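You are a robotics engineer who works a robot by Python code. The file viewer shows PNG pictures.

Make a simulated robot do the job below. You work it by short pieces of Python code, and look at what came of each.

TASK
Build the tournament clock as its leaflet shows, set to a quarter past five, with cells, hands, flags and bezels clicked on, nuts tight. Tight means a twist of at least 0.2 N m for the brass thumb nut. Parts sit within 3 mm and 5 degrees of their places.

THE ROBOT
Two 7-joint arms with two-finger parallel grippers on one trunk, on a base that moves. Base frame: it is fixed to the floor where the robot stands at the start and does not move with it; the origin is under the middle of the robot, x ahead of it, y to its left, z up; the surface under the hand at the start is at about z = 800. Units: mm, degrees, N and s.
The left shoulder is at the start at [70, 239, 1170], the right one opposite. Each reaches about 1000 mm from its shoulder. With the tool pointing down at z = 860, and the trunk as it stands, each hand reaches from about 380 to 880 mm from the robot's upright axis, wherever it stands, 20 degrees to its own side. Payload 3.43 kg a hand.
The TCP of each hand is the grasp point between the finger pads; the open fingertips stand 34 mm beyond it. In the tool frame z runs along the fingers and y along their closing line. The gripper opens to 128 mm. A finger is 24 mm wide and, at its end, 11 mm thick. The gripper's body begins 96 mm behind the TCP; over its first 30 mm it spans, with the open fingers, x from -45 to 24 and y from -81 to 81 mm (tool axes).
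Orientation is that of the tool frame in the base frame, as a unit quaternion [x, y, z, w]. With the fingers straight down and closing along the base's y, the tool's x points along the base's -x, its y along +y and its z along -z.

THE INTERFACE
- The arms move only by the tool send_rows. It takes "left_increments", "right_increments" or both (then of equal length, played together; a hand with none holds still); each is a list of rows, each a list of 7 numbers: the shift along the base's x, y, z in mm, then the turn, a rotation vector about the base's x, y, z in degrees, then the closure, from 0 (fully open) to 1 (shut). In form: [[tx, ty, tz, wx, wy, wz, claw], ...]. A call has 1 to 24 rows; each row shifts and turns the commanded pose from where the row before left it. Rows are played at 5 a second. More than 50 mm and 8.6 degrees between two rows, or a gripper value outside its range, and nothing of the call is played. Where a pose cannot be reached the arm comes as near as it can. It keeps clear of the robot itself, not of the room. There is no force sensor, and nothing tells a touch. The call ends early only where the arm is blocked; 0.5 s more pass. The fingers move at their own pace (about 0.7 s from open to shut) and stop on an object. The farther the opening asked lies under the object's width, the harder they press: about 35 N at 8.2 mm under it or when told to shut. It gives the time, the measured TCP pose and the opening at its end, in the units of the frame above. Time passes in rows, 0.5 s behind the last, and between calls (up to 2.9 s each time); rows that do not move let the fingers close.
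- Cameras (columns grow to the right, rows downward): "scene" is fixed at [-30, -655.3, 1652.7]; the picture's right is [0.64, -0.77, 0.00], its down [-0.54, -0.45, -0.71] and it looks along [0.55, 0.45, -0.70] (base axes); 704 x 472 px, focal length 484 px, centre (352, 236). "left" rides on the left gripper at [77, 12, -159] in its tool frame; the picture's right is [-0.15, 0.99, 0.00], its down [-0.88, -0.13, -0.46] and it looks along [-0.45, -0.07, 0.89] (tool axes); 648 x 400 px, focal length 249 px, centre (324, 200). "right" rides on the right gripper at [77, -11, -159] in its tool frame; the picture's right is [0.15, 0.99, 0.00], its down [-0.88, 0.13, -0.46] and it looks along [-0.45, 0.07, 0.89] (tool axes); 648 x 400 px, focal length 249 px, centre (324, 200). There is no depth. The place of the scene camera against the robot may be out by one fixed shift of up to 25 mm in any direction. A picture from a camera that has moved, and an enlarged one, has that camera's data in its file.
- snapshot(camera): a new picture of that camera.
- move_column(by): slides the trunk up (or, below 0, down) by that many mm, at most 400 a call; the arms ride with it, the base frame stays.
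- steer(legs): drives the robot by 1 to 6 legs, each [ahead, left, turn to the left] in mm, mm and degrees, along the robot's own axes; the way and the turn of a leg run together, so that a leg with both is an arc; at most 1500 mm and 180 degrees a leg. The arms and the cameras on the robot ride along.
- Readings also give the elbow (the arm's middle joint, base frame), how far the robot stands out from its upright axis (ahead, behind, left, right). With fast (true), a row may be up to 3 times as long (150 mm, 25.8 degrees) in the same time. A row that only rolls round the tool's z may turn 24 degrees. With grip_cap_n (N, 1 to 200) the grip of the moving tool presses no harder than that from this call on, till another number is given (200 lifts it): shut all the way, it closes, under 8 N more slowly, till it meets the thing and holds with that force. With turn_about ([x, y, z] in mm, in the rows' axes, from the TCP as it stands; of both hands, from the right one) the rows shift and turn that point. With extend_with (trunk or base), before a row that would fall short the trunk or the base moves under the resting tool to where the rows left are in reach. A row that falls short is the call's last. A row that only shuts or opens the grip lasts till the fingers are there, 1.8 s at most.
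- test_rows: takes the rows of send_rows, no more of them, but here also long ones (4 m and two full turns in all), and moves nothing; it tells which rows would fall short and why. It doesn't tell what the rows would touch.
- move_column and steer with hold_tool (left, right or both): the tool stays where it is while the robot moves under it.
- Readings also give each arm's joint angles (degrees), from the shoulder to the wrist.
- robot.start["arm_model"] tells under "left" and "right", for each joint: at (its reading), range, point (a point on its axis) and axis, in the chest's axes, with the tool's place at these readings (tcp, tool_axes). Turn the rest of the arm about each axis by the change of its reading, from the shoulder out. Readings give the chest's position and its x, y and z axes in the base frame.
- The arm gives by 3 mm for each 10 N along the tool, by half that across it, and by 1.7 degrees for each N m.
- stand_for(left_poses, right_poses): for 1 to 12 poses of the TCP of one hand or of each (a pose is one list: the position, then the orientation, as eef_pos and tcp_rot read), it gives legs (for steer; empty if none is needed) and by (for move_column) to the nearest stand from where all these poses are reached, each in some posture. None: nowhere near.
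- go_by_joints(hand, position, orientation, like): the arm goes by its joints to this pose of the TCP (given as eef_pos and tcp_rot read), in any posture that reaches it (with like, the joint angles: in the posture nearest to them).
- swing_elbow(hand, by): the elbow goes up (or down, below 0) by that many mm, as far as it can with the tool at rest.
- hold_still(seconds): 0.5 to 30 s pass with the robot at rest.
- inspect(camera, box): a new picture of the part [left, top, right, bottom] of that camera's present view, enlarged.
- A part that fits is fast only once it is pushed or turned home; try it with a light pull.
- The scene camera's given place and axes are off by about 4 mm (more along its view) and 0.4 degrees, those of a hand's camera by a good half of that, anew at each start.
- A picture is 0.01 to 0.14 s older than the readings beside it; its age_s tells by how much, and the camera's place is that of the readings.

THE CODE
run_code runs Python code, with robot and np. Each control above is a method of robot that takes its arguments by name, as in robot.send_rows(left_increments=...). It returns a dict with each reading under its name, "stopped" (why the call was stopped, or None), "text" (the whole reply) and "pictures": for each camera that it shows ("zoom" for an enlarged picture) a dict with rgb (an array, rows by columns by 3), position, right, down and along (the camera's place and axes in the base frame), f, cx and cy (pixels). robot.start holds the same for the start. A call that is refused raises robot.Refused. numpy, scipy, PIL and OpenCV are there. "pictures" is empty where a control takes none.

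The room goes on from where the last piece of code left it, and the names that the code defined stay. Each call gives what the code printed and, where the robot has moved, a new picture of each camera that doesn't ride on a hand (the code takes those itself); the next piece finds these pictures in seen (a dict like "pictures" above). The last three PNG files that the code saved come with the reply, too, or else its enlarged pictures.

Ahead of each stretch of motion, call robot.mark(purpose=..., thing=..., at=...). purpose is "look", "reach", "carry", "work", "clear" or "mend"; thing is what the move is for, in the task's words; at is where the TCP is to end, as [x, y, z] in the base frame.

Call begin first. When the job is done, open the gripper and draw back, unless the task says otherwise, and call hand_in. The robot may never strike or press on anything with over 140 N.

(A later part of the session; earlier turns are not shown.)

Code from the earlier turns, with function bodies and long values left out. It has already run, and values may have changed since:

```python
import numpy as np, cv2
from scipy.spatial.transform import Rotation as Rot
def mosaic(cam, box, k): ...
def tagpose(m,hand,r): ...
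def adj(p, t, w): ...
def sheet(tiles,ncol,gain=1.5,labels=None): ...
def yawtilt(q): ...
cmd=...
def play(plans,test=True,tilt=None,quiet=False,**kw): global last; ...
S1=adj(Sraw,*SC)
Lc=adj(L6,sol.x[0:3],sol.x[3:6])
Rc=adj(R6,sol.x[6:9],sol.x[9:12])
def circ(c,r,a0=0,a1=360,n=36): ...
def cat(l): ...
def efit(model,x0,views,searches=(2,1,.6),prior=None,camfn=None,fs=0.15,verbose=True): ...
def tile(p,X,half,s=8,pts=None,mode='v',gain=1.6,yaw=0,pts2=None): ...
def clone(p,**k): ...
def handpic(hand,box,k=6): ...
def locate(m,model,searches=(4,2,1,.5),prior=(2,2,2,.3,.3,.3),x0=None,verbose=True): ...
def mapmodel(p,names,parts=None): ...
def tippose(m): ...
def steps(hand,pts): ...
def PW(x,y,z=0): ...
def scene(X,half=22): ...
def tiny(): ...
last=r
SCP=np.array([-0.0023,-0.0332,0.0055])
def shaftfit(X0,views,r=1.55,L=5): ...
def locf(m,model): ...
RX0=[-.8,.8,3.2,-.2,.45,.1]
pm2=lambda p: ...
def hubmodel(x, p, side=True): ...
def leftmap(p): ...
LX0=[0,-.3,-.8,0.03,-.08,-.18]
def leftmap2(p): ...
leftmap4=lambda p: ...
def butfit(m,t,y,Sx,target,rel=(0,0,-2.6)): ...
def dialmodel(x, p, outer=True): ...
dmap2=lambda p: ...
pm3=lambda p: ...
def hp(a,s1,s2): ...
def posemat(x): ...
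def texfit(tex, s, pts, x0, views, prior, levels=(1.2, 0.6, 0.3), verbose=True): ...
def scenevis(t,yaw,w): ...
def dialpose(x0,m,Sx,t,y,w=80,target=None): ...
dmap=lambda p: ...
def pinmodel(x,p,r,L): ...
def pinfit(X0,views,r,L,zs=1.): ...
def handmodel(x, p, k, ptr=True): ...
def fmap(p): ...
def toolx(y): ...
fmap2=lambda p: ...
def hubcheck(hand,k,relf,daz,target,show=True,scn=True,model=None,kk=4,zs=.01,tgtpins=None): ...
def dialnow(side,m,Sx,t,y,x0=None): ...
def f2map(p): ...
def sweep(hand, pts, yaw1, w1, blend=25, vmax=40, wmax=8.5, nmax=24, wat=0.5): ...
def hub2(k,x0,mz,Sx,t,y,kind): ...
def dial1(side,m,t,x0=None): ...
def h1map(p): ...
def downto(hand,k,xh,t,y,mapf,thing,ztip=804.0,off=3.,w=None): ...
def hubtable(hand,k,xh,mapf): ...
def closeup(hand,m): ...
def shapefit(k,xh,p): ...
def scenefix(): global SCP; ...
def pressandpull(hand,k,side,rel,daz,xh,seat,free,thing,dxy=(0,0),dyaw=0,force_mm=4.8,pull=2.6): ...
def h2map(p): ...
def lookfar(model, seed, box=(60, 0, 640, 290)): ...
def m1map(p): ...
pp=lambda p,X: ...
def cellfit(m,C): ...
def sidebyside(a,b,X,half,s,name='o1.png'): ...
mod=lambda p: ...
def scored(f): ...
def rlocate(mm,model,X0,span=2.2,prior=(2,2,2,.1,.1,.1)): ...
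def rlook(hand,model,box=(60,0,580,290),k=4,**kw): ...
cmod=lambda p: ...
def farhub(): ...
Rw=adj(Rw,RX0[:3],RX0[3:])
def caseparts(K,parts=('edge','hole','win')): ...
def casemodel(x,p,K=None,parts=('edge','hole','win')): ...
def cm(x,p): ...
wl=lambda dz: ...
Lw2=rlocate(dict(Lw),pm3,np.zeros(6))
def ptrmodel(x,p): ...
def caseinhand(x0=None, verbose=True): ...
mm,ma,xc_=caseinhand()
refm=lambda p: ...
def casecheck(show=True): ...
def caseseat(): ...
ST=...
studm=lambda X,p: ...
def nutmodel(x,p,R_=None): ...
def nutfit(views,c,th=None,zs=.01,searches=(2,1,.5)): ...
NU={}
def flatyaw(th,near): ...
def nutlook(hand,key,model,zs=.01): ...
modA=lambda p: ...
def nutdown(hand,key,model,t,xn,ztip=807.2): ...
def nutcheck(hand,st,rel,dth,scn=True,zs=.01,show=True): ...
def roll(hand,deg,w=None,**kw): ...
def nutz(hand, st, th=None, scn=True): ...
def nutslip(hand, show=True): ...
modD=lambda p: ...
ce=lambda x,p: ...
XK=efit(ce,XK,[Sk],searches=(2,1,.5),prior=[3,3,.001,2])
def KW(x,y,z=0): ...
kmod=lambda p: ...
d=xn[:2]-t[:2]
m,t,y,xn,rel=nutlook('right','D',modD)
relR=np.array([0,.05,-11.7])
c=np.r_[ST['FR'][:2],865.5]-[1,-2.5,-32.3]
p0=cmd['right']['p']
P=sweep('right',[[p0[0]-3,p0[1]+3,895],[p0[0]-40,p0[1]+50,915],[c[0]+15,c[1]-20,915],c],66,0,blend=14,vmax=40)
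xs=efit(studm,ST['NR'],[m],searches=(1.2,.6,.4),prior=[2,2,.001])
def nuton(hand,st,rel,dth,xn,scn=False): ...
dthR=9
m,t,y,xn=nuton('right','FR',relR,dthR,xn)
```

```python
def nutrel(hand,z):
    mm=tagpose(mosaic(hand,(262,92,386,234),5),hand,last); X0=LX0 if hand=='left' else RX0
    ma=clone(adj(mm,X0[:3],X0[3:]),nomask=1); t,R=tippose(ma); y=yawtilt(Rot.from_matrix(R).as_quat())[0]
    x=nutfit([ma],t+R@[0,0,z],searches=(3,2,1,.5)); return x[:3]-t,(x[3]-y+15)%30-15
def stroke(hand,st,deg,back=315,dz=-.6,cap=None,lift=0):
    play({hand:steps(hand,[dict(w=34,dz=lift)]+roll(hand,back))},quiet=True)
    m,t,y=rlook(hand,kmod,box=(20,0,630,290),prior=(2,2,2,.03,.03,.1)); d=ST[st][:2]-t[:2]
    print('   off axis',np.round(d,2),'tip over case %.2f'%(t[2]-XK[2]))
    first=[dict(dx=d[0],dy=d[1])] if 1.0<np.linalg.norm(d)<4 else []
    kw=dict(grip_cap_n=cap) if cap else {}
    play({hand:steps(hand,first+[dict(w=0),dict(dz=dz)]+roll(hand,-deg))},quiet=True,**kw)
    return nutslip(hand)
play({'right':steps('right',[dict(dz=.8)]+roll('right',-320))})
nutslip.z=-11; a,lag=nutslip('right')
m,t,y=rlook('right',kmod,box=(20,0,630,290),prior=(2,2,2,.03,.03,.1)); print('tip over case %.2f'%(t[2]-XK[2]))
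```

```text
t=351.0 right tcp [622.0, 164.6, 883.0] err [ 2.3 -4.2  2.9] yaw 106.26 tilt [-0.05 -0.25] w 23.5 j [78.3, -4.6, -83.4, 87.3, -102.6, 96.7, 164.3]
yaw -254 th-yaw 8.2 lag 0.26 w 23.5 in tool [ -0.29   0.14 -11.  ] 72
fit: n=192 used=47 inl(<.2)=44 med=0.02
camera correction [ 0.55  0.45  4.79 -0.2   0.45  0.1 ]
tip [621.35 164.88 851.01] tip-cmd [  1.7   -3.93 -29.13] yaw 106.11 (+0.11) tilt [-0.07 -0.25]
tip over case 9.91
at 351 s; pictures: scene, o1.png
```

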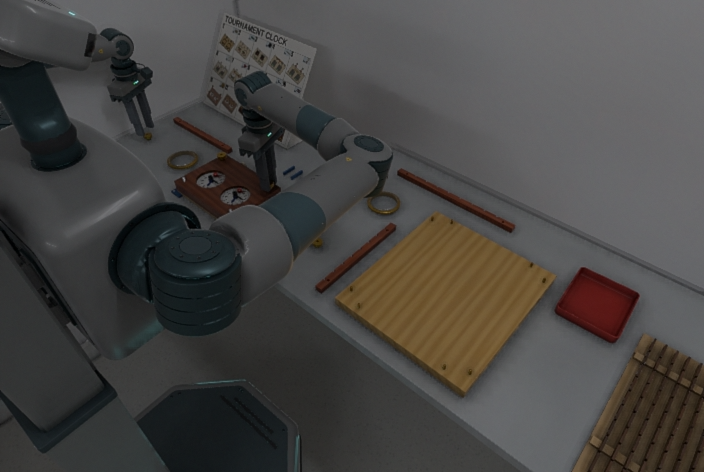

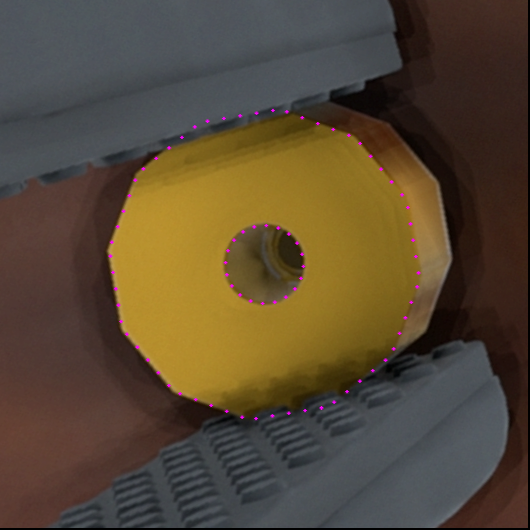

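```python
robot.mark(purpose='work',thing='thumb nut',at=(cmd['right']['p']+[0,0,-1.5]).tolist())
nutslip.z=-12
for i in range(3):
    a,lag=stroke('right','FR',315,lift=1.0 if i==0 else 0,dz=-.7)
    print(last['right_joint angles'])
    if last.get('stopped') or last['right_gripper_width']>24.2 or lag>.75: break
```

```text
fit: n=192 used=101 inl(<.2)=92 med=0.05
camera correction [-1.76  0.34  4.47 -0.17  0.29 -0.09]
tip [620.06 165.38 849.89] tip-cmd [  0.41  -3.43 -31.24] yaw 61.27 (+0.27) tilt [-0.09  0.19]
   off axis [0.92 0.16] tip over case 8.79
yaw -254 th-yaw -7.3 lag -0.15 w 23.5 in tool [  0.22   0.1  -12.  ] 71
[78.6, -4.5, -83.6, 87.3, -102.1, 96.4, 164.6]
fit: n=192 used=101 inl(<.2)=87 med=0.05
camera correction [-1.13  0.47  4.54 -0.2   0.43  0.05]
tip [621.09 165.26 849.03] tip-cmd [  1.44  -3.55 -31.41] yaw 60.94 (-0.06) tilt [-0.    0.11]
   off axis [-0.12  0.28] tip over case 7.93
yaw -254 th-yaw 8.9 lag 0.10 w 23.5 in tool [  0.54   0.16 -12.  ] 71
[77.8, -4.6, -83.6, 87.0, -102.7, 96.4, 164.1]
fit: n=192 used=101 inl(<.2)=93 med=0.04
camera correction [ 0.1  -0.12  3.33 -0.2   0.44 -0.01]
tip [620.52 165.83 848.02] tip-cmd [  0.87  -2.99 -31.72] yaw 60.89 (-0.11) tilt [0.02 0.2 ]
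   off axis [ 0.46 -0.29] tip over case 6.92
yaw -254 th-yaw -7.7 lag 0.10 w 23.6 in tool [  0.79   0.13 -12.  ] 73
[77.7, -4.6, -83.4, 87.1, -102.9, 96.3, 164.1]
at 376 s; pictures: scene, o1.png
```

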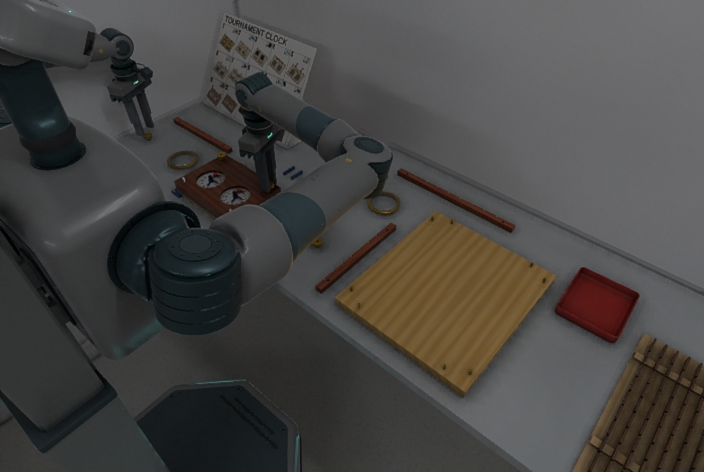

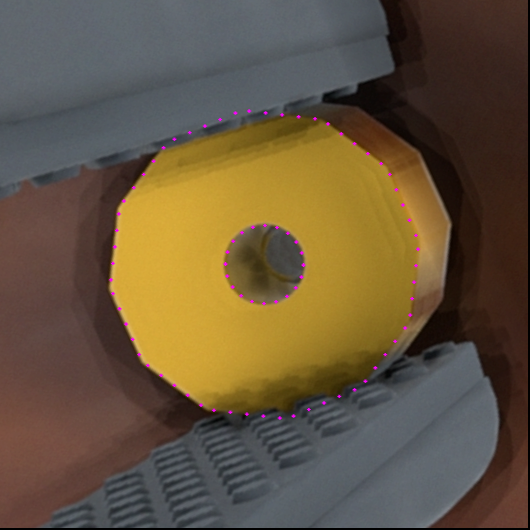

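```python
def tighten(hand,base,step=12,nmax=8,need=.75):
    a0=None
    for i in range(nmax):
        play({hand:steps(hand,[dict(dyaw=-step)])},quiet=True)
        a,lag=nutslip(hand)
        if lag-base>=need: print('tight: about %.2f N m'%((lag-base)/1.7)); return True
        if last[hand+'_gripper_width']>24.3: print('slipping'); return False
    return False
nutslip.z=-12
a,lag=stroke('right','FR',170,back=270,dz=-.4,cap=28)
if lag<.7: tighten('right',0.1)
```

```text
fit: n=192 used=153 inl(<.2)=135 med=0.05
camera correction [-0.66 -1.03  3.63 -0.19  0.28 -0.04]
tip [619.96 164.95 845.73] tip-cmd [  0.31  -3.86 -33.3 ] yaw 15.92 (-0.08) tilt [-0.01  0.3 ]
   off axis [1.01 0.59] tip over case 4.64
yaw -154 th-yaw -9.8 lag 0.13 w 23.1 in tool [ -0.36   0.28 -12.  ] 60
yaw -166 th-yaw -9.4 lag 0.36 w 23.1 in tool [ -0.31   0.29 -12.  ] 60
yaw -178 th-yaw -7.9 lag 0.18 w 23.2 in tool [ -0.23   0.22 -12.  ] 64
yaw -190 th-yaw -3.8 lag 1.17 w 23.3 in tool [  0.02   0.23 -12.  ] 70
tight: about 0.63 N m
at 385 s; pictures: scene, o1.png
```

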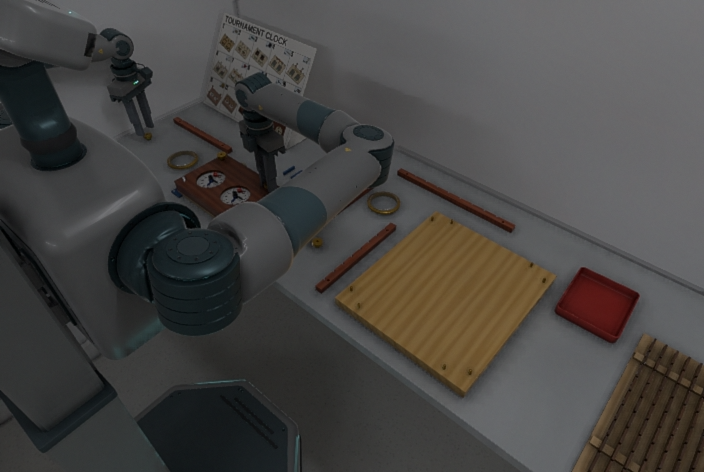

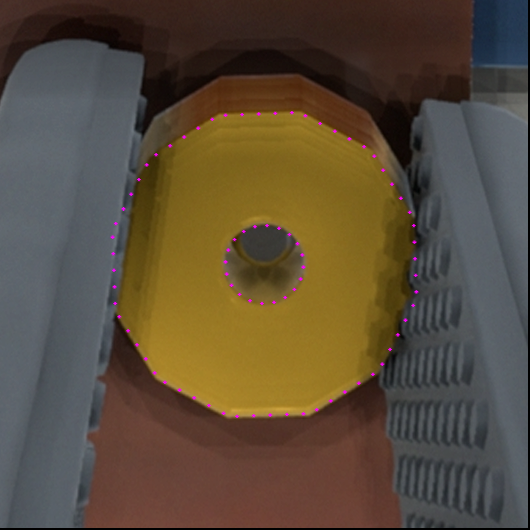

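```python
modC=lambda p:cat([nutmodel(NU['C'],p),mapmodel(p,['h5'])])
m,t,y,xn,rel=nutlook('left','C',modC); NU['C'][3]=xn[3]
robot.mark(purpose='clear',thing='thumb nut',at=(cmd['right']['p']+[0,0,25]).tolist())
play({'right':steps('right',[dict(w=36),dict(dz=14)])},quiet=True)
NU['B'][2]=818.4
yb=flatyaw(NU['B'][3],-55); c=np.r_[NU['B'][:2],830]-[1,-3,-32]; p0=cmd['right']['p']
PR=sweep('right',[[p0[0],p0[1],912],[c[0]+4,c[1]+25,905],[c[0],c[1],892],c],yb,38,blend=12,vmax=30); print(len(PR),yb)
d=np.r_[xn[:2],807.4]-t
PL=steps('left',[dict(dx=d[0],dy=d[1],dz=d[2]*.45,w=34),dict(dz=d[2]*.4),dict(dz=d[2]*.15)])
robot.mark(purpose='reach',thing='thumb nut',at=(c-[0,0,22]).tolist())
play({'left':PL,'right':PR})
m,t,y,xn,rel=nutlook('left','C',modC)
```

```text
fit: n=104 used=104 inl(<.2)=104 med=0.05
camera correction [-0.35  1.05  1.31  0.03 -0.08 -0.29]
tip [578.99 680.13 830.64] tip-cmd [ -2.06   5.55 -30.86] yaw 112.66 (-0.16) tilt [-0.1   0.03]
nut [579.06 677.62 818.4    8.17] in tool [ 2.33  0.88 12.24] flats off 0.5
20 -51.271132518763125
t=391.0 left tcp [580.9, 674.5, 840.7] err [-0.2  2.4  2.4] yaw 112.59 tilt [-0.1   0.06] w 33.6 j [82.6, 84.0, -96.0, 87.7, -90.3, 76.5, -63.7]
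t=391.0 right tcp [573.0, -50.0, 860.6] err [ 0.2 -4.2 -1.4] yaw -51.08 tilt [-0.21  0.1 ] w 37.7 j [82.0, 24.7, -92.7, 119.9, -99.4, 88.6, -33.4]
fit: n=104 used=104 inl(<.2)=98 med=0.06
camera correction [-0.7   1.99  1.55  0.03 -0.07 -0.21]
tip [580.04 677.27 808.2 ] tip-cmd [ -1.08   5.2  -30.07] yaw 112.69 (-0.14) tilt [-0.09  0.13]
nut [579.07 677.59 818.4    7.89] in tool [ -0.66   0.81 -10.2 ] flats off 0.2
at 391 s; pictures: scene, o1.png
```

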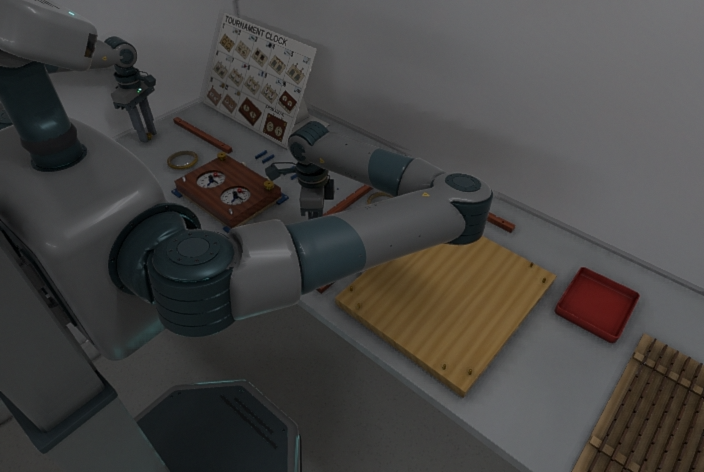

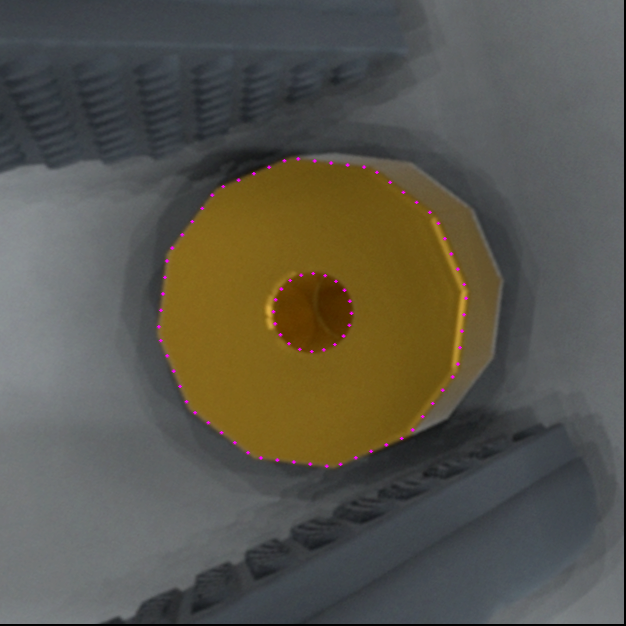

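```python
d=xn[:2]-t[:2]
play({'left':steps('left',[dict(dx=d[0],dy=d[1],dz=-.8),dict(),dict(w=0),dict()])},grip_cap_n=22)
m,t,y=rlook('left',lambda p:cat([mapmodel(p,['h5']),circ([*NU['C'][:2],818.4],3.25,n=20)]),prior=(2,2,.3,.003,.003,.003))
nutslip.z=-11.1; dthL,lag=nutslip('left',False); relL=np.array([0,0,-11.1])
c=np.r_[ST['NL'][:2],866]-[-2.2,3,-31.5]
robot.mark(purpose='carry',thing='thumb nut',at=c.tolist())
p0=cmd['left']['p']
P=sweep('left',[[p0[0],p0[1],890],[p0[0]-12,p0[1]-45,912],[c[0]+6,c[1]+25,914],c],262,0,blend=14,vmax=34); print(len(P))
play({'left':P})
m,t,y,xn=nutcheck('left','NL',relL,dthL,scn=True,zs=1)
print(last["left joints allow a turn about the tool's z of"])
```

```text
t=393.1 left tcp [577.9, 674.1, 839.5] err [-2.2  1.7  2. ] yaw 112.59 tilt [-0.06 -0.1 ] w 23.1 j [82.4, 84.3, -96.0, 88.1, -90.4, 76.1, -63.5]
fit: n=44 used=40 inl(<.2)=31 med=0.06
camera correction [-2.14  1.79  0.83  0.03 -0.08 -0.18]
tip [578.74 677.47 806.37] tip-cmd [ -1.4    5.09 -31.09] yaw 112.75 (-0.08) tilt [-0.01 -0.1 ]
yaw 113 th-yaw 7.6 lag -0.24 w 23.1 in tool [  0.26  -0.05 -11.1 ] 68
21
t=397.7 left tcp [497.7, 367.3, 898.0] err [-1.5  3.7  0.5] yaw -98.35 tilt [-0.22  0.26] w 23.1 j [86.3, 75.8, -92.9, 137.7, -95.4, 86.2, 143.6]
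fit: n=192 used=72 inl(<.2)=66 med=0.04
camera correction [-0.7   1.02 -0.47  0.03 -0.08 -0.19]
tip [496.15 367.48 866.27] tip-cmd [ -3.08   3.87 -31.23] yaw -98.21 (-0.21) tilt [-0.05  0.16]
nut [496.17 367.89 876.96 -98.14] in tool [  0.39  -0.07 -10.69] th-yaw 0.1 vs stud [-0.87  1.28] bottom over case 18.82
[310.0, -20.0]
at 398 s; pictures: scene, o1.png
```

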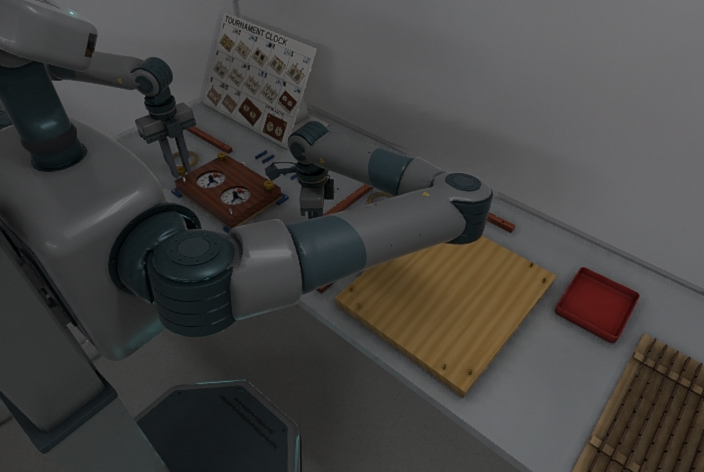

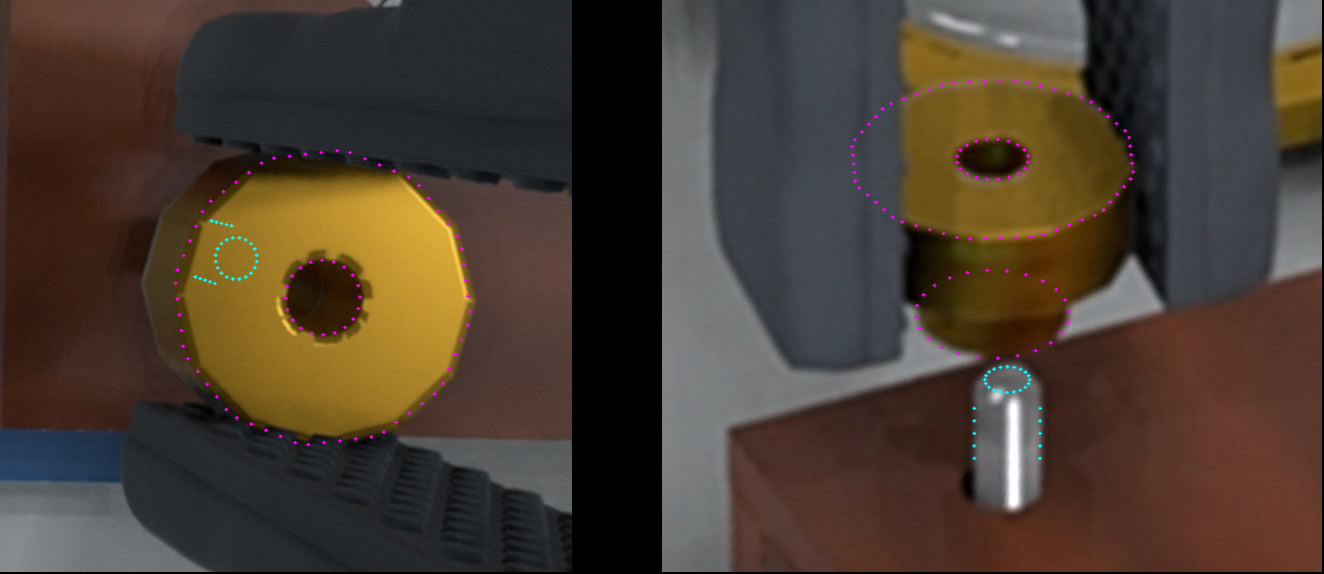

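```python
ST['NL'][:2]=[497.2,366.9]; relL=np.array([.35,-.05,-10.8])
m,t,y,xn=nuton('left','NL',relL,7.6,xn,scn=True)
g_=xn[2]-17.05-XK[2]
if 3<g_<5.4 and np.linalg.norm(xn[:2]-ST['NL'][:2])<1.2:
    play({'left':steps('left',roll('left',-305))})
    nutslip.z=-11; a,lag=nutslip('left',False)
    m,t,y=rlook('left',kmod,box=(20,0,630,290),prior=(2,2,2,.03,.03,.1)); print('tip over case %.2f'%(t[2]-XK[2]))
```

```text
fit: n=192 used=70 inl(<.2)=65 med=0.04
camera correction [-0.85  0.87 -0.51  0.03 -0.08 -0.1 ]
tip [497.64 366.23 861.51] tip-cmd [ -2.63   3.6  -31.37] yaw -98.26 (-0.26) tilt [-0.04  0.15]
nut [497.81 366.52 872.31 -78.39] in tool [  0.3   0.1 -10.8] th-yaw -10.1 vs stud [ 0.61 -0.38] bottom over case 14.17
fit: n=192 used=68 inl(<.2)=62 med=0.05
camera correction [-0.7   1.13  0.16  0.03 -0.08 -0.15]
tip [498.01 366.74 856.96] tip-cmd [ -1.64   3.73 -30.26] yaw -98.29 (-0.29) tilt [-0.03  0.26]
nut [498.02 367.07 867.76 -91.17] in tool [  0.32  -0.08 -10.8 ] th-yaw 7.1 vs stud [0.82 0.17] bottom over case 9.62
fit: n=192 used=70 inl(<.2)=66 med=0.05
camera correction [-1.83  0.29 -0.53  0.03 -0.07 -0.21]
tip [497.17 366.65 850.89] tip-cmd [ -2.48   3.64 -28.91] yaw -98.22 (-0.22) tilt [-0.06  0.15]
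nut [497.24 366.95 861.69 -67.01] in tool [  0.29  -0.   -10.8 ] th-yaw 1.2 vs stud [0.04 0.05] bottom over case 3.55
t=403.6 left tcp [499.5, 366.0, 882.5] err [-0.2  3.   2.7] yaw -43.28 tilt [0.15 0.06] w 23.1 j [88.8, 75.2, -98.9, 137.2, -97.8, 83.4, -160.7]
yaw -43 th-yaw 6.3 lag -0.28 w 23.1 in tool [  0.22  -0.07 -11.  ] 74
fit: n=192 used=30 inl(<.2)=30 med=0.03
camera correction [ 2.38  0.78 -2.    0.03 -0.08 -0.02]
tip [501.51 367.34 853.06] tip-cmd [  1.85   4.34 -26.74] yaw -42.89 (+0.11) tilt [-0.05  0.09]
tip over case 11.97
at 404 s; pictures: scene, o0.png, o1.png
```

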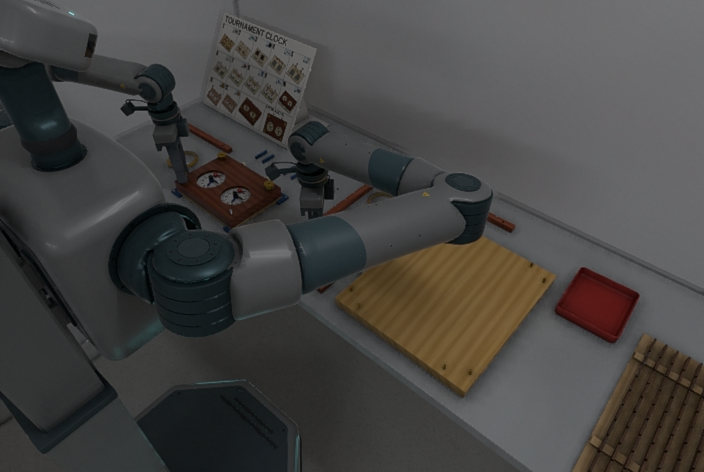

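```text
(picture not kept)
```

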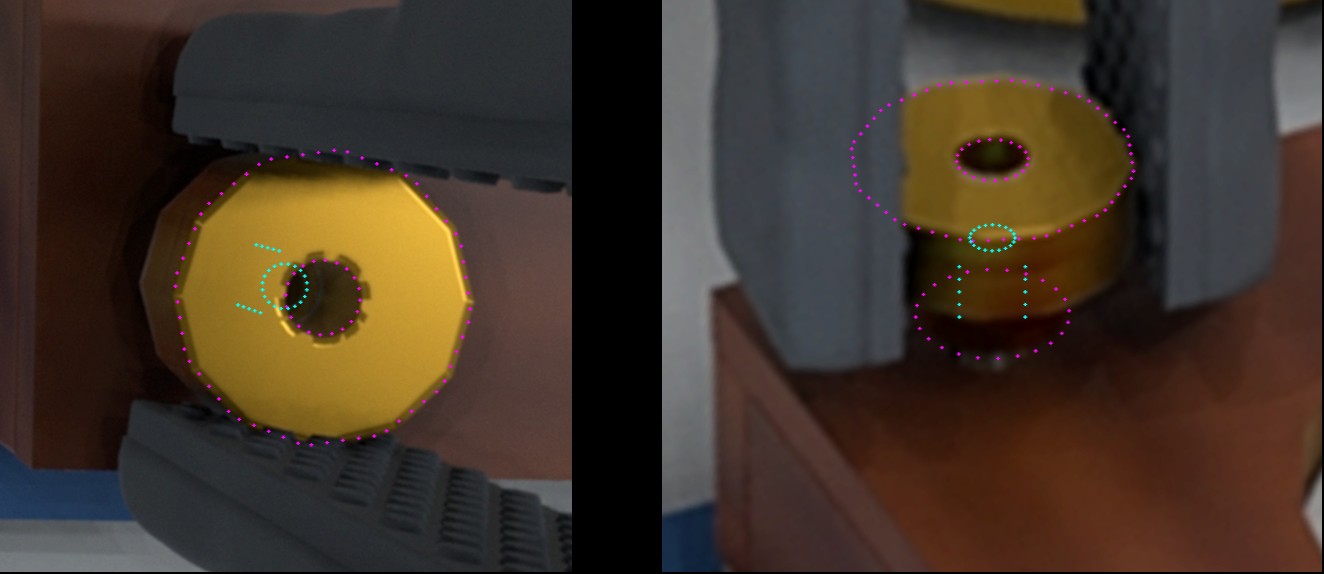

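```python
def scenegap(st,z0,t,y,w):
    Sx=locate(scene(PW(10,0,30),52),kmod,x0=np.r_[0,0,0,SCP],searches=(1.5,1,.5),prior=(.001,.001,.001,.1,.1,.1),verbose=False)
    if t is not None: Sx=clone(Sx,vis=scenevis(t,y,w))
    best=None
    for dz in (-1,0,1):
        x,sc=scored(lambda:efit(lambda x,p:cat([circ(x,12.75,n=48),circ(x,3.25,n=24)]),[*ST[st][:2],z0+dz],[Sx],searches=(1.2,.8,.5),prior=[.002,.002,3]))
        if best is None or sc>best[1]: best=(x,sc)
    print('   scene gap %.2f (%d)'%(best[0][2]-17.05-XK[2],best[1])); return best[0][2]
def stroke(hand,st,deg,back=315,dz=-.6,cap=None,lift=0,z0=None):
    play({hand:steps(hand,[dict(w=34,dz=lift)]+roll(hand,back))},quiet=True)
    m,t,y=rlook(hand,kmod,box=(20,0,630,290),prior=(2,2,2,.03,.03,.1)); d=ST[st][:2]-t[:2]
    print('   off axis',np.round(d,2),'tip over case %.2f'%(t[2]-XK[2]))
    if z0: scenegap(st,z0,t,y,34)
    first=[dict(dx=d[0],dy=d[1])] if 1.0<np.linalg.norm(d)<4 else []
    kw=dict(grip_cap_n=cap) if cap else {}
    play({hand:steps(hand,first+[dict(w=0),dict(dz=dz)]+roll(hand,-deg))},quiet=True,**kw)
    return nutslip(hand)
robot.mark(purpose='work',thing='thumb nut',at=(cmd['left']['p']+[0,0,-1.5]).tolist())
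nutslip.z=-12
for i in range(3):
    a,lag=stroke('left','NL',315,lift=1.0 if i==0 else 0,dz=-.7,z0=861.2-.87*i)
    print(last['left_joint angles'])
    if last.get('stopped') or last['left_gripper_width']>24.2 or lag>.3: break
```

```text
fit: n=192 used=62 inl(<.2)=56 med=0.05
camera correction [-1.59 -0.09  0.21  0.03 -0.08 -0.17]
tip [498.08 367.58 849.85] tip-cmd [ -1.58   4.58 -30.95] yaw -87.91 (+0.09) tilt [-0.25 -0.01]
   off axis [-0.88 -0.68] tip over case 8.76
   scene gap 3.16 (54)
yaw -43 th-yaw -6.9 lag -0.28 w 23.2 in tool [  0.34  -0.04 -12.  ] 70
[87.9, 75.4, -97.9, 137.3, -97.7, 83.5, -160.9]
fit: n=192 used=63 inl(<.2)=60 med=0.05
camera correction [-1.6  -1.28  1.2   0.03 -0.07 -0.35]
tip [497.52 366.53 848.81] tip-cmd [ -1.26   4.21 -31.29] yaw -88.23 (-0.23) tilt [-0.25 -0.14]
   off axis [-0.32  0.37] tip over case 7.72
   scene gap 2.36 (56)
yaw -43 th-yaw 7.2 lag -0.18 w 23.6 in tool [  0.51  -0.   -12.  ] 76
[89.4, 75.5, -99.1, 137.6, -97.5, 83.4, -160.5]
fit: n=192 used=62 inl(<.2)=58 med=0.06
camera correction [-0.48  0.98  0.7   0.03 -0.07 -0.49]
tip [497.3  366.45 849.01] tip-cmd [ -1.47   4.13 -30.39] yaw -88.40 (-0.40) tilt [-0.2  -0.17]
   off axis [-0.1   0.45] tip over case 7.92
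   scene gap 1.49 (51)
yaw -43 th-yaw -6.6 lag 0.08 w 23.3 in tool [  1.     0.06 -12.  ] 77
[90.6, 75.4, -99.9, 137.7, -97.1, 83.4, -160.3]
at 430 s; pictures: scene, o1.png
```

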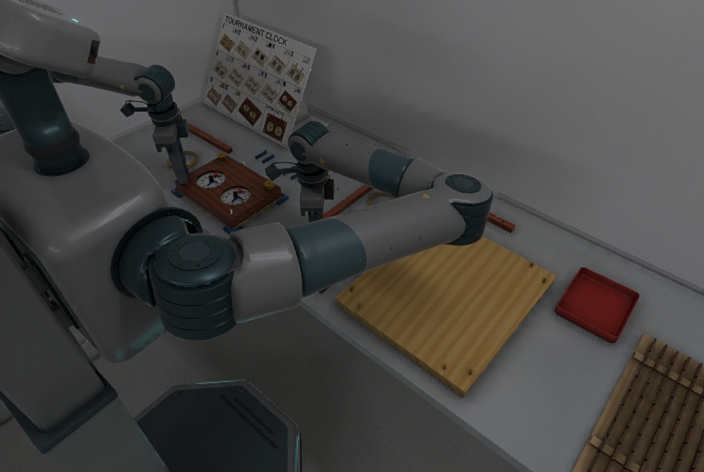

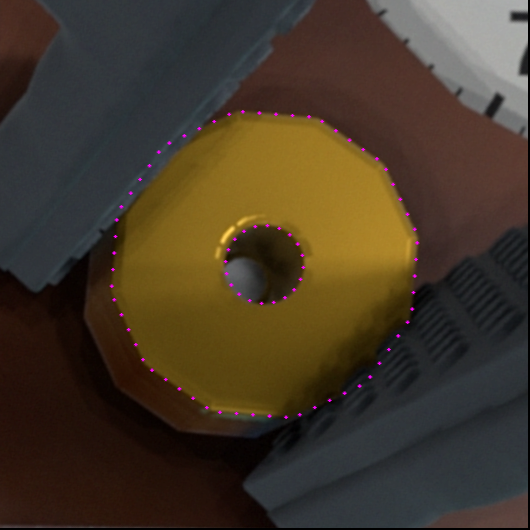

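```python
a,lag=stroke('left','NL',197,back=270,dz=-.4,cap=28,z0=858.7)
if lag<.45: tighten('left',-.25)
```

```text
fit: n=192 used=108 inl(<.2)=94 med=0.06
camera correction [-0.05 -0.31 -0.77  0.03  0.12 -0.33]
tip [496.77 366.51 847.29] tip-cmd [ -2.     4.19 -31.41] yaw -133.06 (-0.06) tilt [-0.19  0.03]
   off axis [0.43 0.39] tip over case 6.19
   scene gap 0.61 (58)
yaw 30 th-yaw -7.7 lag 0.02 w 22.9 in tool [ 4.2e-01  1.0e-02 -1.2e+01] 76
yaw 18 th-yaw -7.1 lag 0.30 w 23.6 in tool [  0.34   0.02 -12.  ] 73
yaw 6 th-yaw -4.6 lag 0.65 w 23.7 in tool [ -0.06   0.02 -12.  ] 74
tight: about 0.53 N m
at 438 s; pictures: scene, o1.png
```

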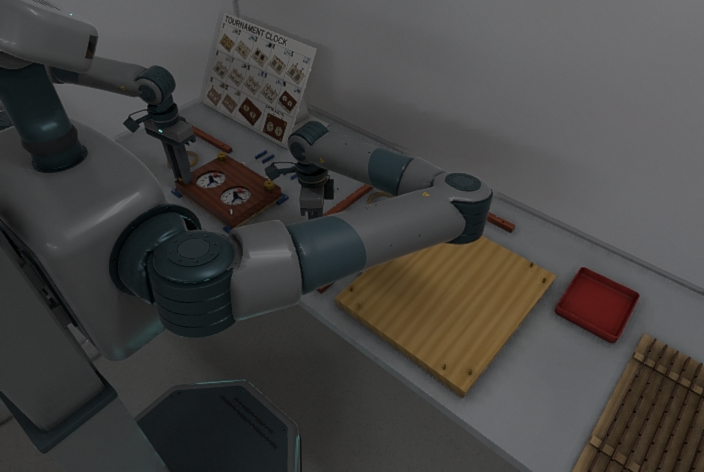

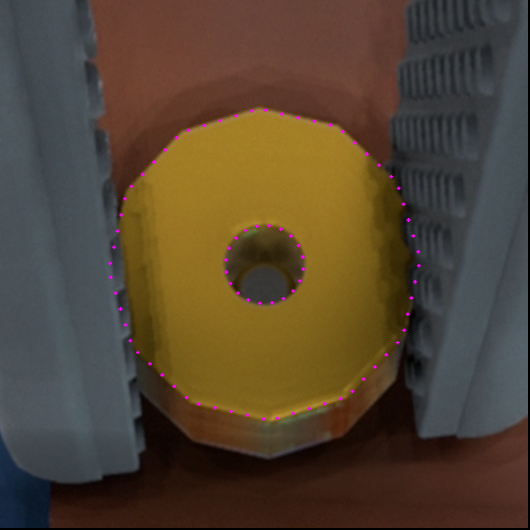

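```python
B1=np.array([575,493,814.]); B2=np.array([797,-80,814.])
mR=handpic('right',(0,0,648,300),4); mR=adj(mR,RX0[:3],RX0[3:])
T_=[tile(v,c,(55,42),6,gain=2) for v,c in ((S1,B1-[0,0,6]),(Lw2,B1-[0,0,6]),(Rw,B2-[0,0,6]),(S1,B2-[0,0,6]),(mR,B2-[0,0,6]),(ma,B1-[0,0,6]))]
sheet(T_,3,1).save('o1.png')
```

```text
at 438 s; pictures: o1.png
```

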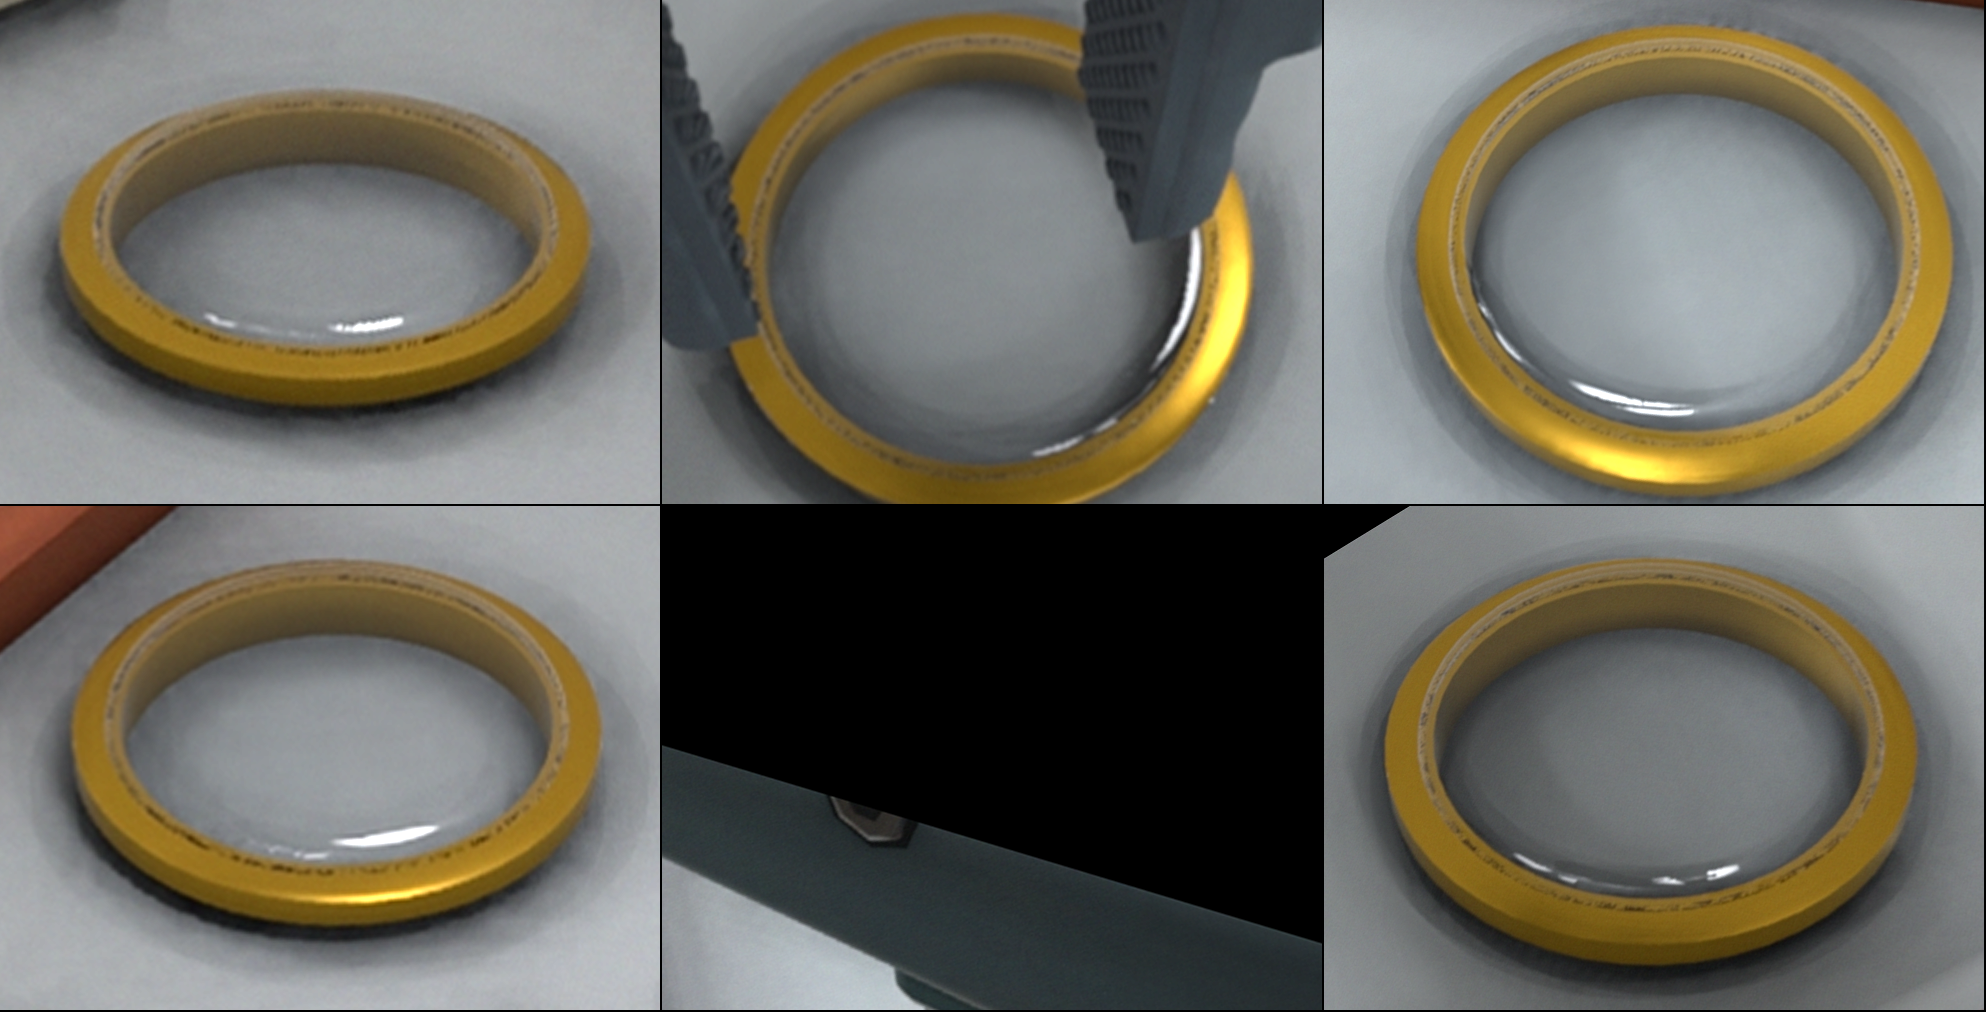

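```python
BZ=dict(R=44.,z0=5.0,z1=10.0,ri=35.8,zt=13.0)
def bezparts(c,p,K=None,parts=('ib','it','ob','ot')):
    # c: centre of the skirt's bottom
    K=K or BZ; c=np.array(c[:3],float); v=np.array(p['position'])-c; az=np.degrees(np.arctan2(v[1],v[0])); L=[]
    Z=lambda z:c+[0,0,z]
    if 'ib' in parts: L.append(circ(Z(0),K['ri'],az+125,az+235,n=30))
    if 'it' in parts: L.append(circ(Z(K['zt']),K['ri'],az-70,az+70,n=30))
    if 'ob' in parts: L.append(circ(Z(K['z0']),K['R'],az-70,az+70,n=40))
    if 'ot' in parts: L.append(circ(Z(K['z1']),K['R'],az+95,az+135,n=16)); L.append(circ(Z(K['z1']),K['R'],az-135,az-95,n=16))
    return cat(L)
Lw3=clone(Lw2,w=44)
ks=['R','z0','z1','ri','zt']
x=efit(lambda x,p:bezparts([x[0],x[1],801.3],p,dict(zip(ks,x[2:]))),[574.5,493,*[BZ[k] for k in ks]],[S1,Lw3,Lc],searches=(2.5,1.5,1,.5),prior=[3,3,2,2,2,2,2]); print(np.round(x,2))
BZ.update(dict(zip(ks,x[2:]))); B1=np.r_[x[:2],801.3]
x=efit(lambda x,p:bezparts([x[0],x[1],801.3],p),[797,-80],[S1,Rc],searches=(3,2,1,.5),prior=[3,3]); B2=np.r_[x[:2],801.3]; print(B1,B2)
sheet([tile(v,c+[0,0,6],(55,48),6,bezparts(c,v)[0],gain=2) for v,c in ((S1,B1),(Lw2,B1),(Lc,B1),(S1,B2),(Rc,B2),(Rw,B2))],3,1).save('o1.png')
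```

```text
fit: n=396 used=313 inl(<.2)=230 med=0.10
[575.   494.86  44.     4.92  10.05  35.91  10.55]
fit: n=264 used=152 inl(<.2)=57 med=0.29
[574.99834896 494.85988149 801.3       ] [798.31261075 -77.93922268 801.3       ]
at 438 s; pictures: o1.png
```

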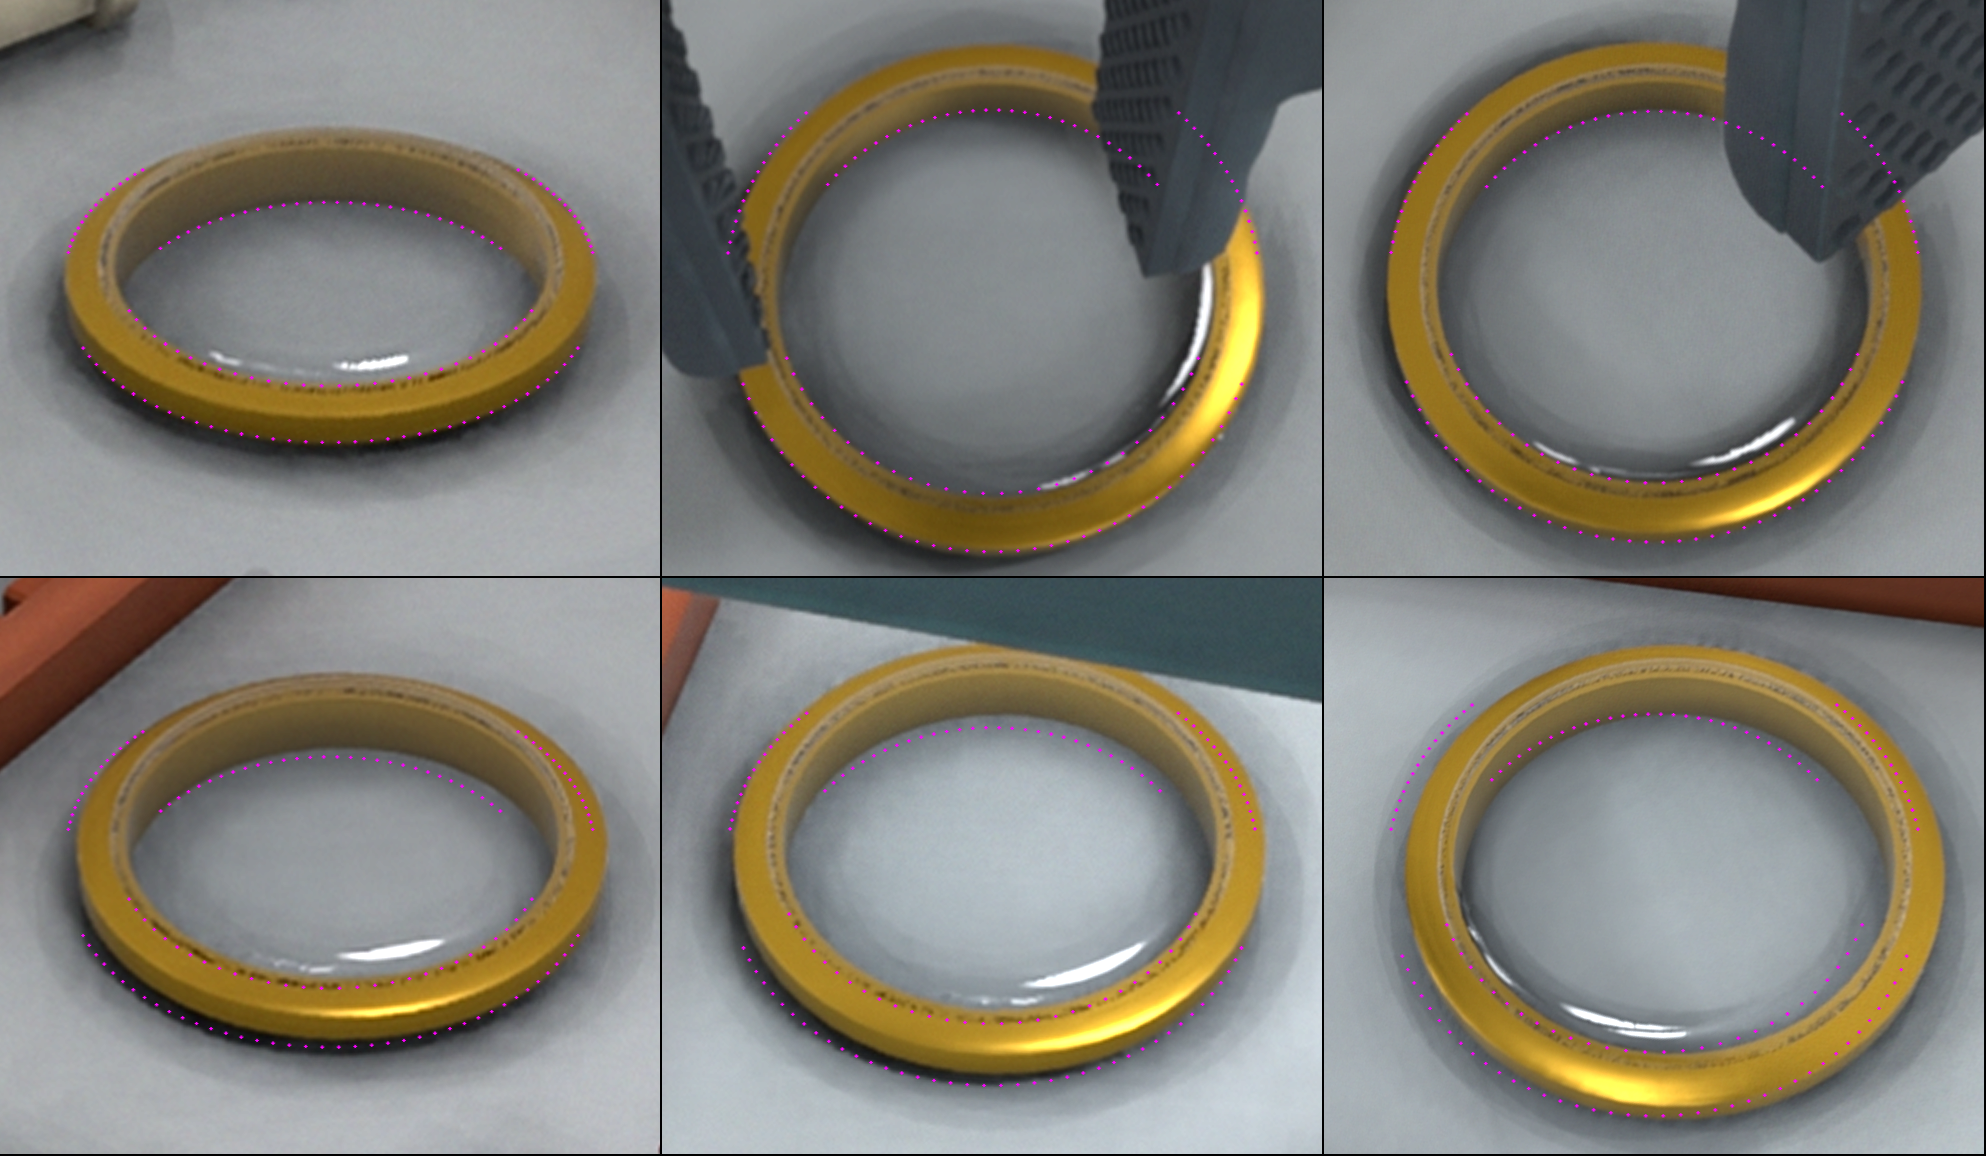

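```python
x=efit(lambda x,p:bezparts([x[0],x[1],801.3],p,parts=('ib','ob','ot')),[801,-78],[S1,Rc],searches=(2,1,.5),prior=[3,3]); B2=np.r_[x[:2],801.3]; print(B2)
modB=lambda p:cat([nutmodel(NU['B'],p),mapmodel(p,['h2','h3','scrFR'])])
m,t,y,xn,rel=nutlook('right','B',modB); NU['B'][3]=xn[3]
robot.mark(purpose='clear',thing='thumb nut',at=(cmd['left']['p']+[0,0,25]).tolist())
play({'left':steps('left',[dict(w=36),dict(dz=14)])},quiet=True)
c=np.r_[B1[:2],826]-[-2,3.5,-31.5]; p0=cmd['left']['p']
PL=sweep('left',[[p0[0],p0[1],908],[c[0]-12,c[1]-15,905],[c[0],c[1],890],c],89,104,blend=12,vmax=30); print(np.round(PL,0))
d=np.r_[xn[:2],807.6]-t
PR=steps('right',[dict(dx=d[0],dy=d[1],dz=d[2]*.45,w=34),dict(dz=d[2]*.4),dict(dz=d[2]*.15)])
robot.mark(purpose='reach',thing='thumb nut',at=(cmd['right']['p']+d).tolist())
play({'left':PL,'right':PR})
m,t,y,xn,rel=nutlook('right','B',modB)
```

```text
fit: n=204 used=140 inl(<.2)=126 med=0.06
[801.12392915 -78.39041299 801.3       ]
fit: n=152 used=148 inl(<.2)=128 med=0.07
camera correction [-1.88 -1.21  2.99 -0.2   0.27  0.05]
tip [572.47 -49.53 828.3 ] tip-cmd [ -0.34  -3.7  -33.7 ] yaw -51.26 (+0.01) tilt [-0.07  0.06]
nut [573.81 -48.84 818.4   -6.96] in tool [-0.3   1.49  9.89] flats off -0.7
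[[499. 362. 901.  10.  36.]
 [505. 374. 908.  18.  43.]
 [515. 391. 907.  26.  53.]
 [525. 408. 907.  34.  63.]
 [535. 425. 906.  42.  73.]
 [545. 442. 906.  50.  83.]
 [555. 459. 905.  58.  94.]
 [565. 475. 903.  66. 102.]
 [574. 488. 893.  74. 104.]
 [577. 491. 875.  82. 104.]
 [577. 491. 862.  87. 104.]
 [577. 491. 858.  89. 104.]
 [577. 491. 858.  89. 104.]]
t=442.4 left tcp [575.3, 491.9, 859.0] err [-1.7  0.5  1.5] yaw 88.87 tilt [0.   0.16] w 103.8 j [88.1, 79.4, -98.9, 114.1, -95.0, 80.3, -55.9]
t=442.4 right tcp [575.8, -49.7, 841.2] err [ 1.7 -4.6 -0.1] yaw -51.29 tilt [-0.31  0.15] w 33.6 j [81.2, 24.4, -94.0, 118.9, -100.7, 87.5, -33.8]
fit: n=152 used=128 inl(<.2)=114 med=0.05
camera correction [-1.94 -2.07  4.09 -0.2   0.45  0.05]
tip [574.49 -49.22 809.13] tip-cmd [  0.34  -4.08 -32.17] yaw -51.29 (-0.01) tilt [-0.25  0.21]
nut [573.77 -48.8  818.4   -7.18] in tool [ 0.77 -0.35 -9.27] flats off -0.9
at 442 s; pictures: scene, o1.png
```

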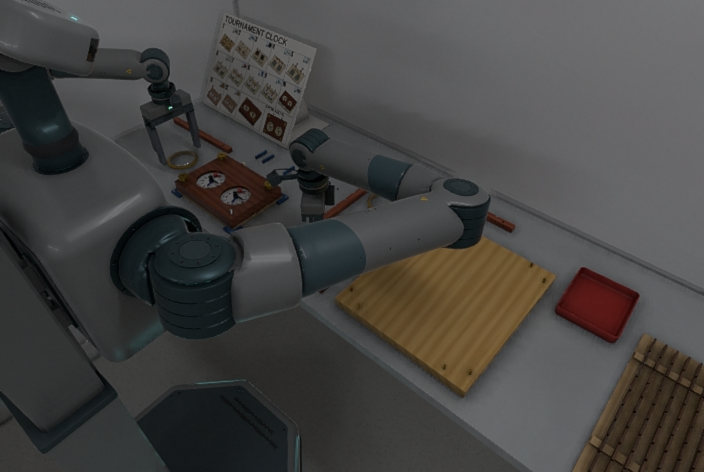

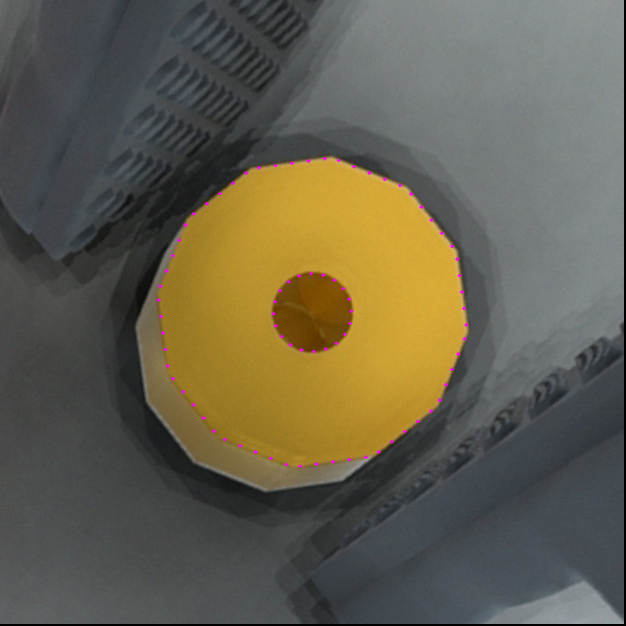

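```python
d=xn[:2]-t[:2]
play({'right':steps('right',[dict(dx=d[0],dy=d[1],dz=-1.8),dict(),dict(w=0),dict()])},grip_cap_n=22)
m,t,y=rlook('right',lambda p:mapmodel(p,['h2','h3','scrFR']),prior=(2,2,2,.003,.003,.03))
nutslip.z=t[2]-818.4; dthR,lag=nutslip('right',False); relR=np.array([0,0,nutslip.z])
ST['NR'][:2]=[492.55,168.47]
c=np.r_[ST['NR'][:2],866]-[1,-3,-32]
robot.mark(purpose='carry',thing='thumb nut',at=c.tolist())
p0=cmd['right']['p']
P=sweep('right',[[p0[0],p0[1],895],[p0[0]-12,p0[1]+35,914],[c[0]+8,c[1]-22,914],c],80,0,blend=14,vmax=34); print(len(P))
play({'right':P})
m,t,y,xn=nutcheck('right','NR',relR,dthR,scn=False)
print(last["right joints allow a turn about the tool's z of"])
```

```text
t=444.0 right tcp [574.8, -48.5, 840.0] err [ 1.4 -3.8  0.5] yaw -51.29 tilt [-0.36  0.05] w 23.4 j [81.0, 24.4, -94.1, 119.0, -101.1, 87.3, -33.6]
fit: n=72 used=48 inl(<.2)=36 med=0.09
camera correction [-1.21 -0.76  4.67 -0.2   0.45  0.11]
tip [574.18 -49.39 807.32] tip-cmd [  0.75  -4.67 -32.18] yaw -51.31 (-0.04) tilt [-0.22  0.08]
yaw -51 th-yaw 7.3 lag -0.01 w 23.4 in tool [  0.95   0.18 -11.08] 70
19
t=448.0 right tcp [492.6, 168.5, 897.7] err [ 1.1 -3.  -0.3] yaw 80.02 tilt [-0.25 -0.06] w 23.4 j [87.3, -6.9, -92.4, 106.5, -93.4, 88.9, -146.7]
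fit: n=192 used=60 inl(<.2)=56 med=0.04
camera correction [ 0.57  2.96  4.72 -0.19  0.44 -0.06]
tip [491.42 169.2  865.09] tip-cmd [ -0.13  -2.27 -32.91] yaw 79.87 (-0.13) tilt [-0.26 -0.04]
nut [491.09 168.44 876.16  87.44] in tool [  0.85   0.18 -11.07] th-yaw 7.6 vs stud [-1.46 -0.03] bottom over case 18.02
[320.0, -20.0]
at 448 s; pictures: scene, o1.png
```

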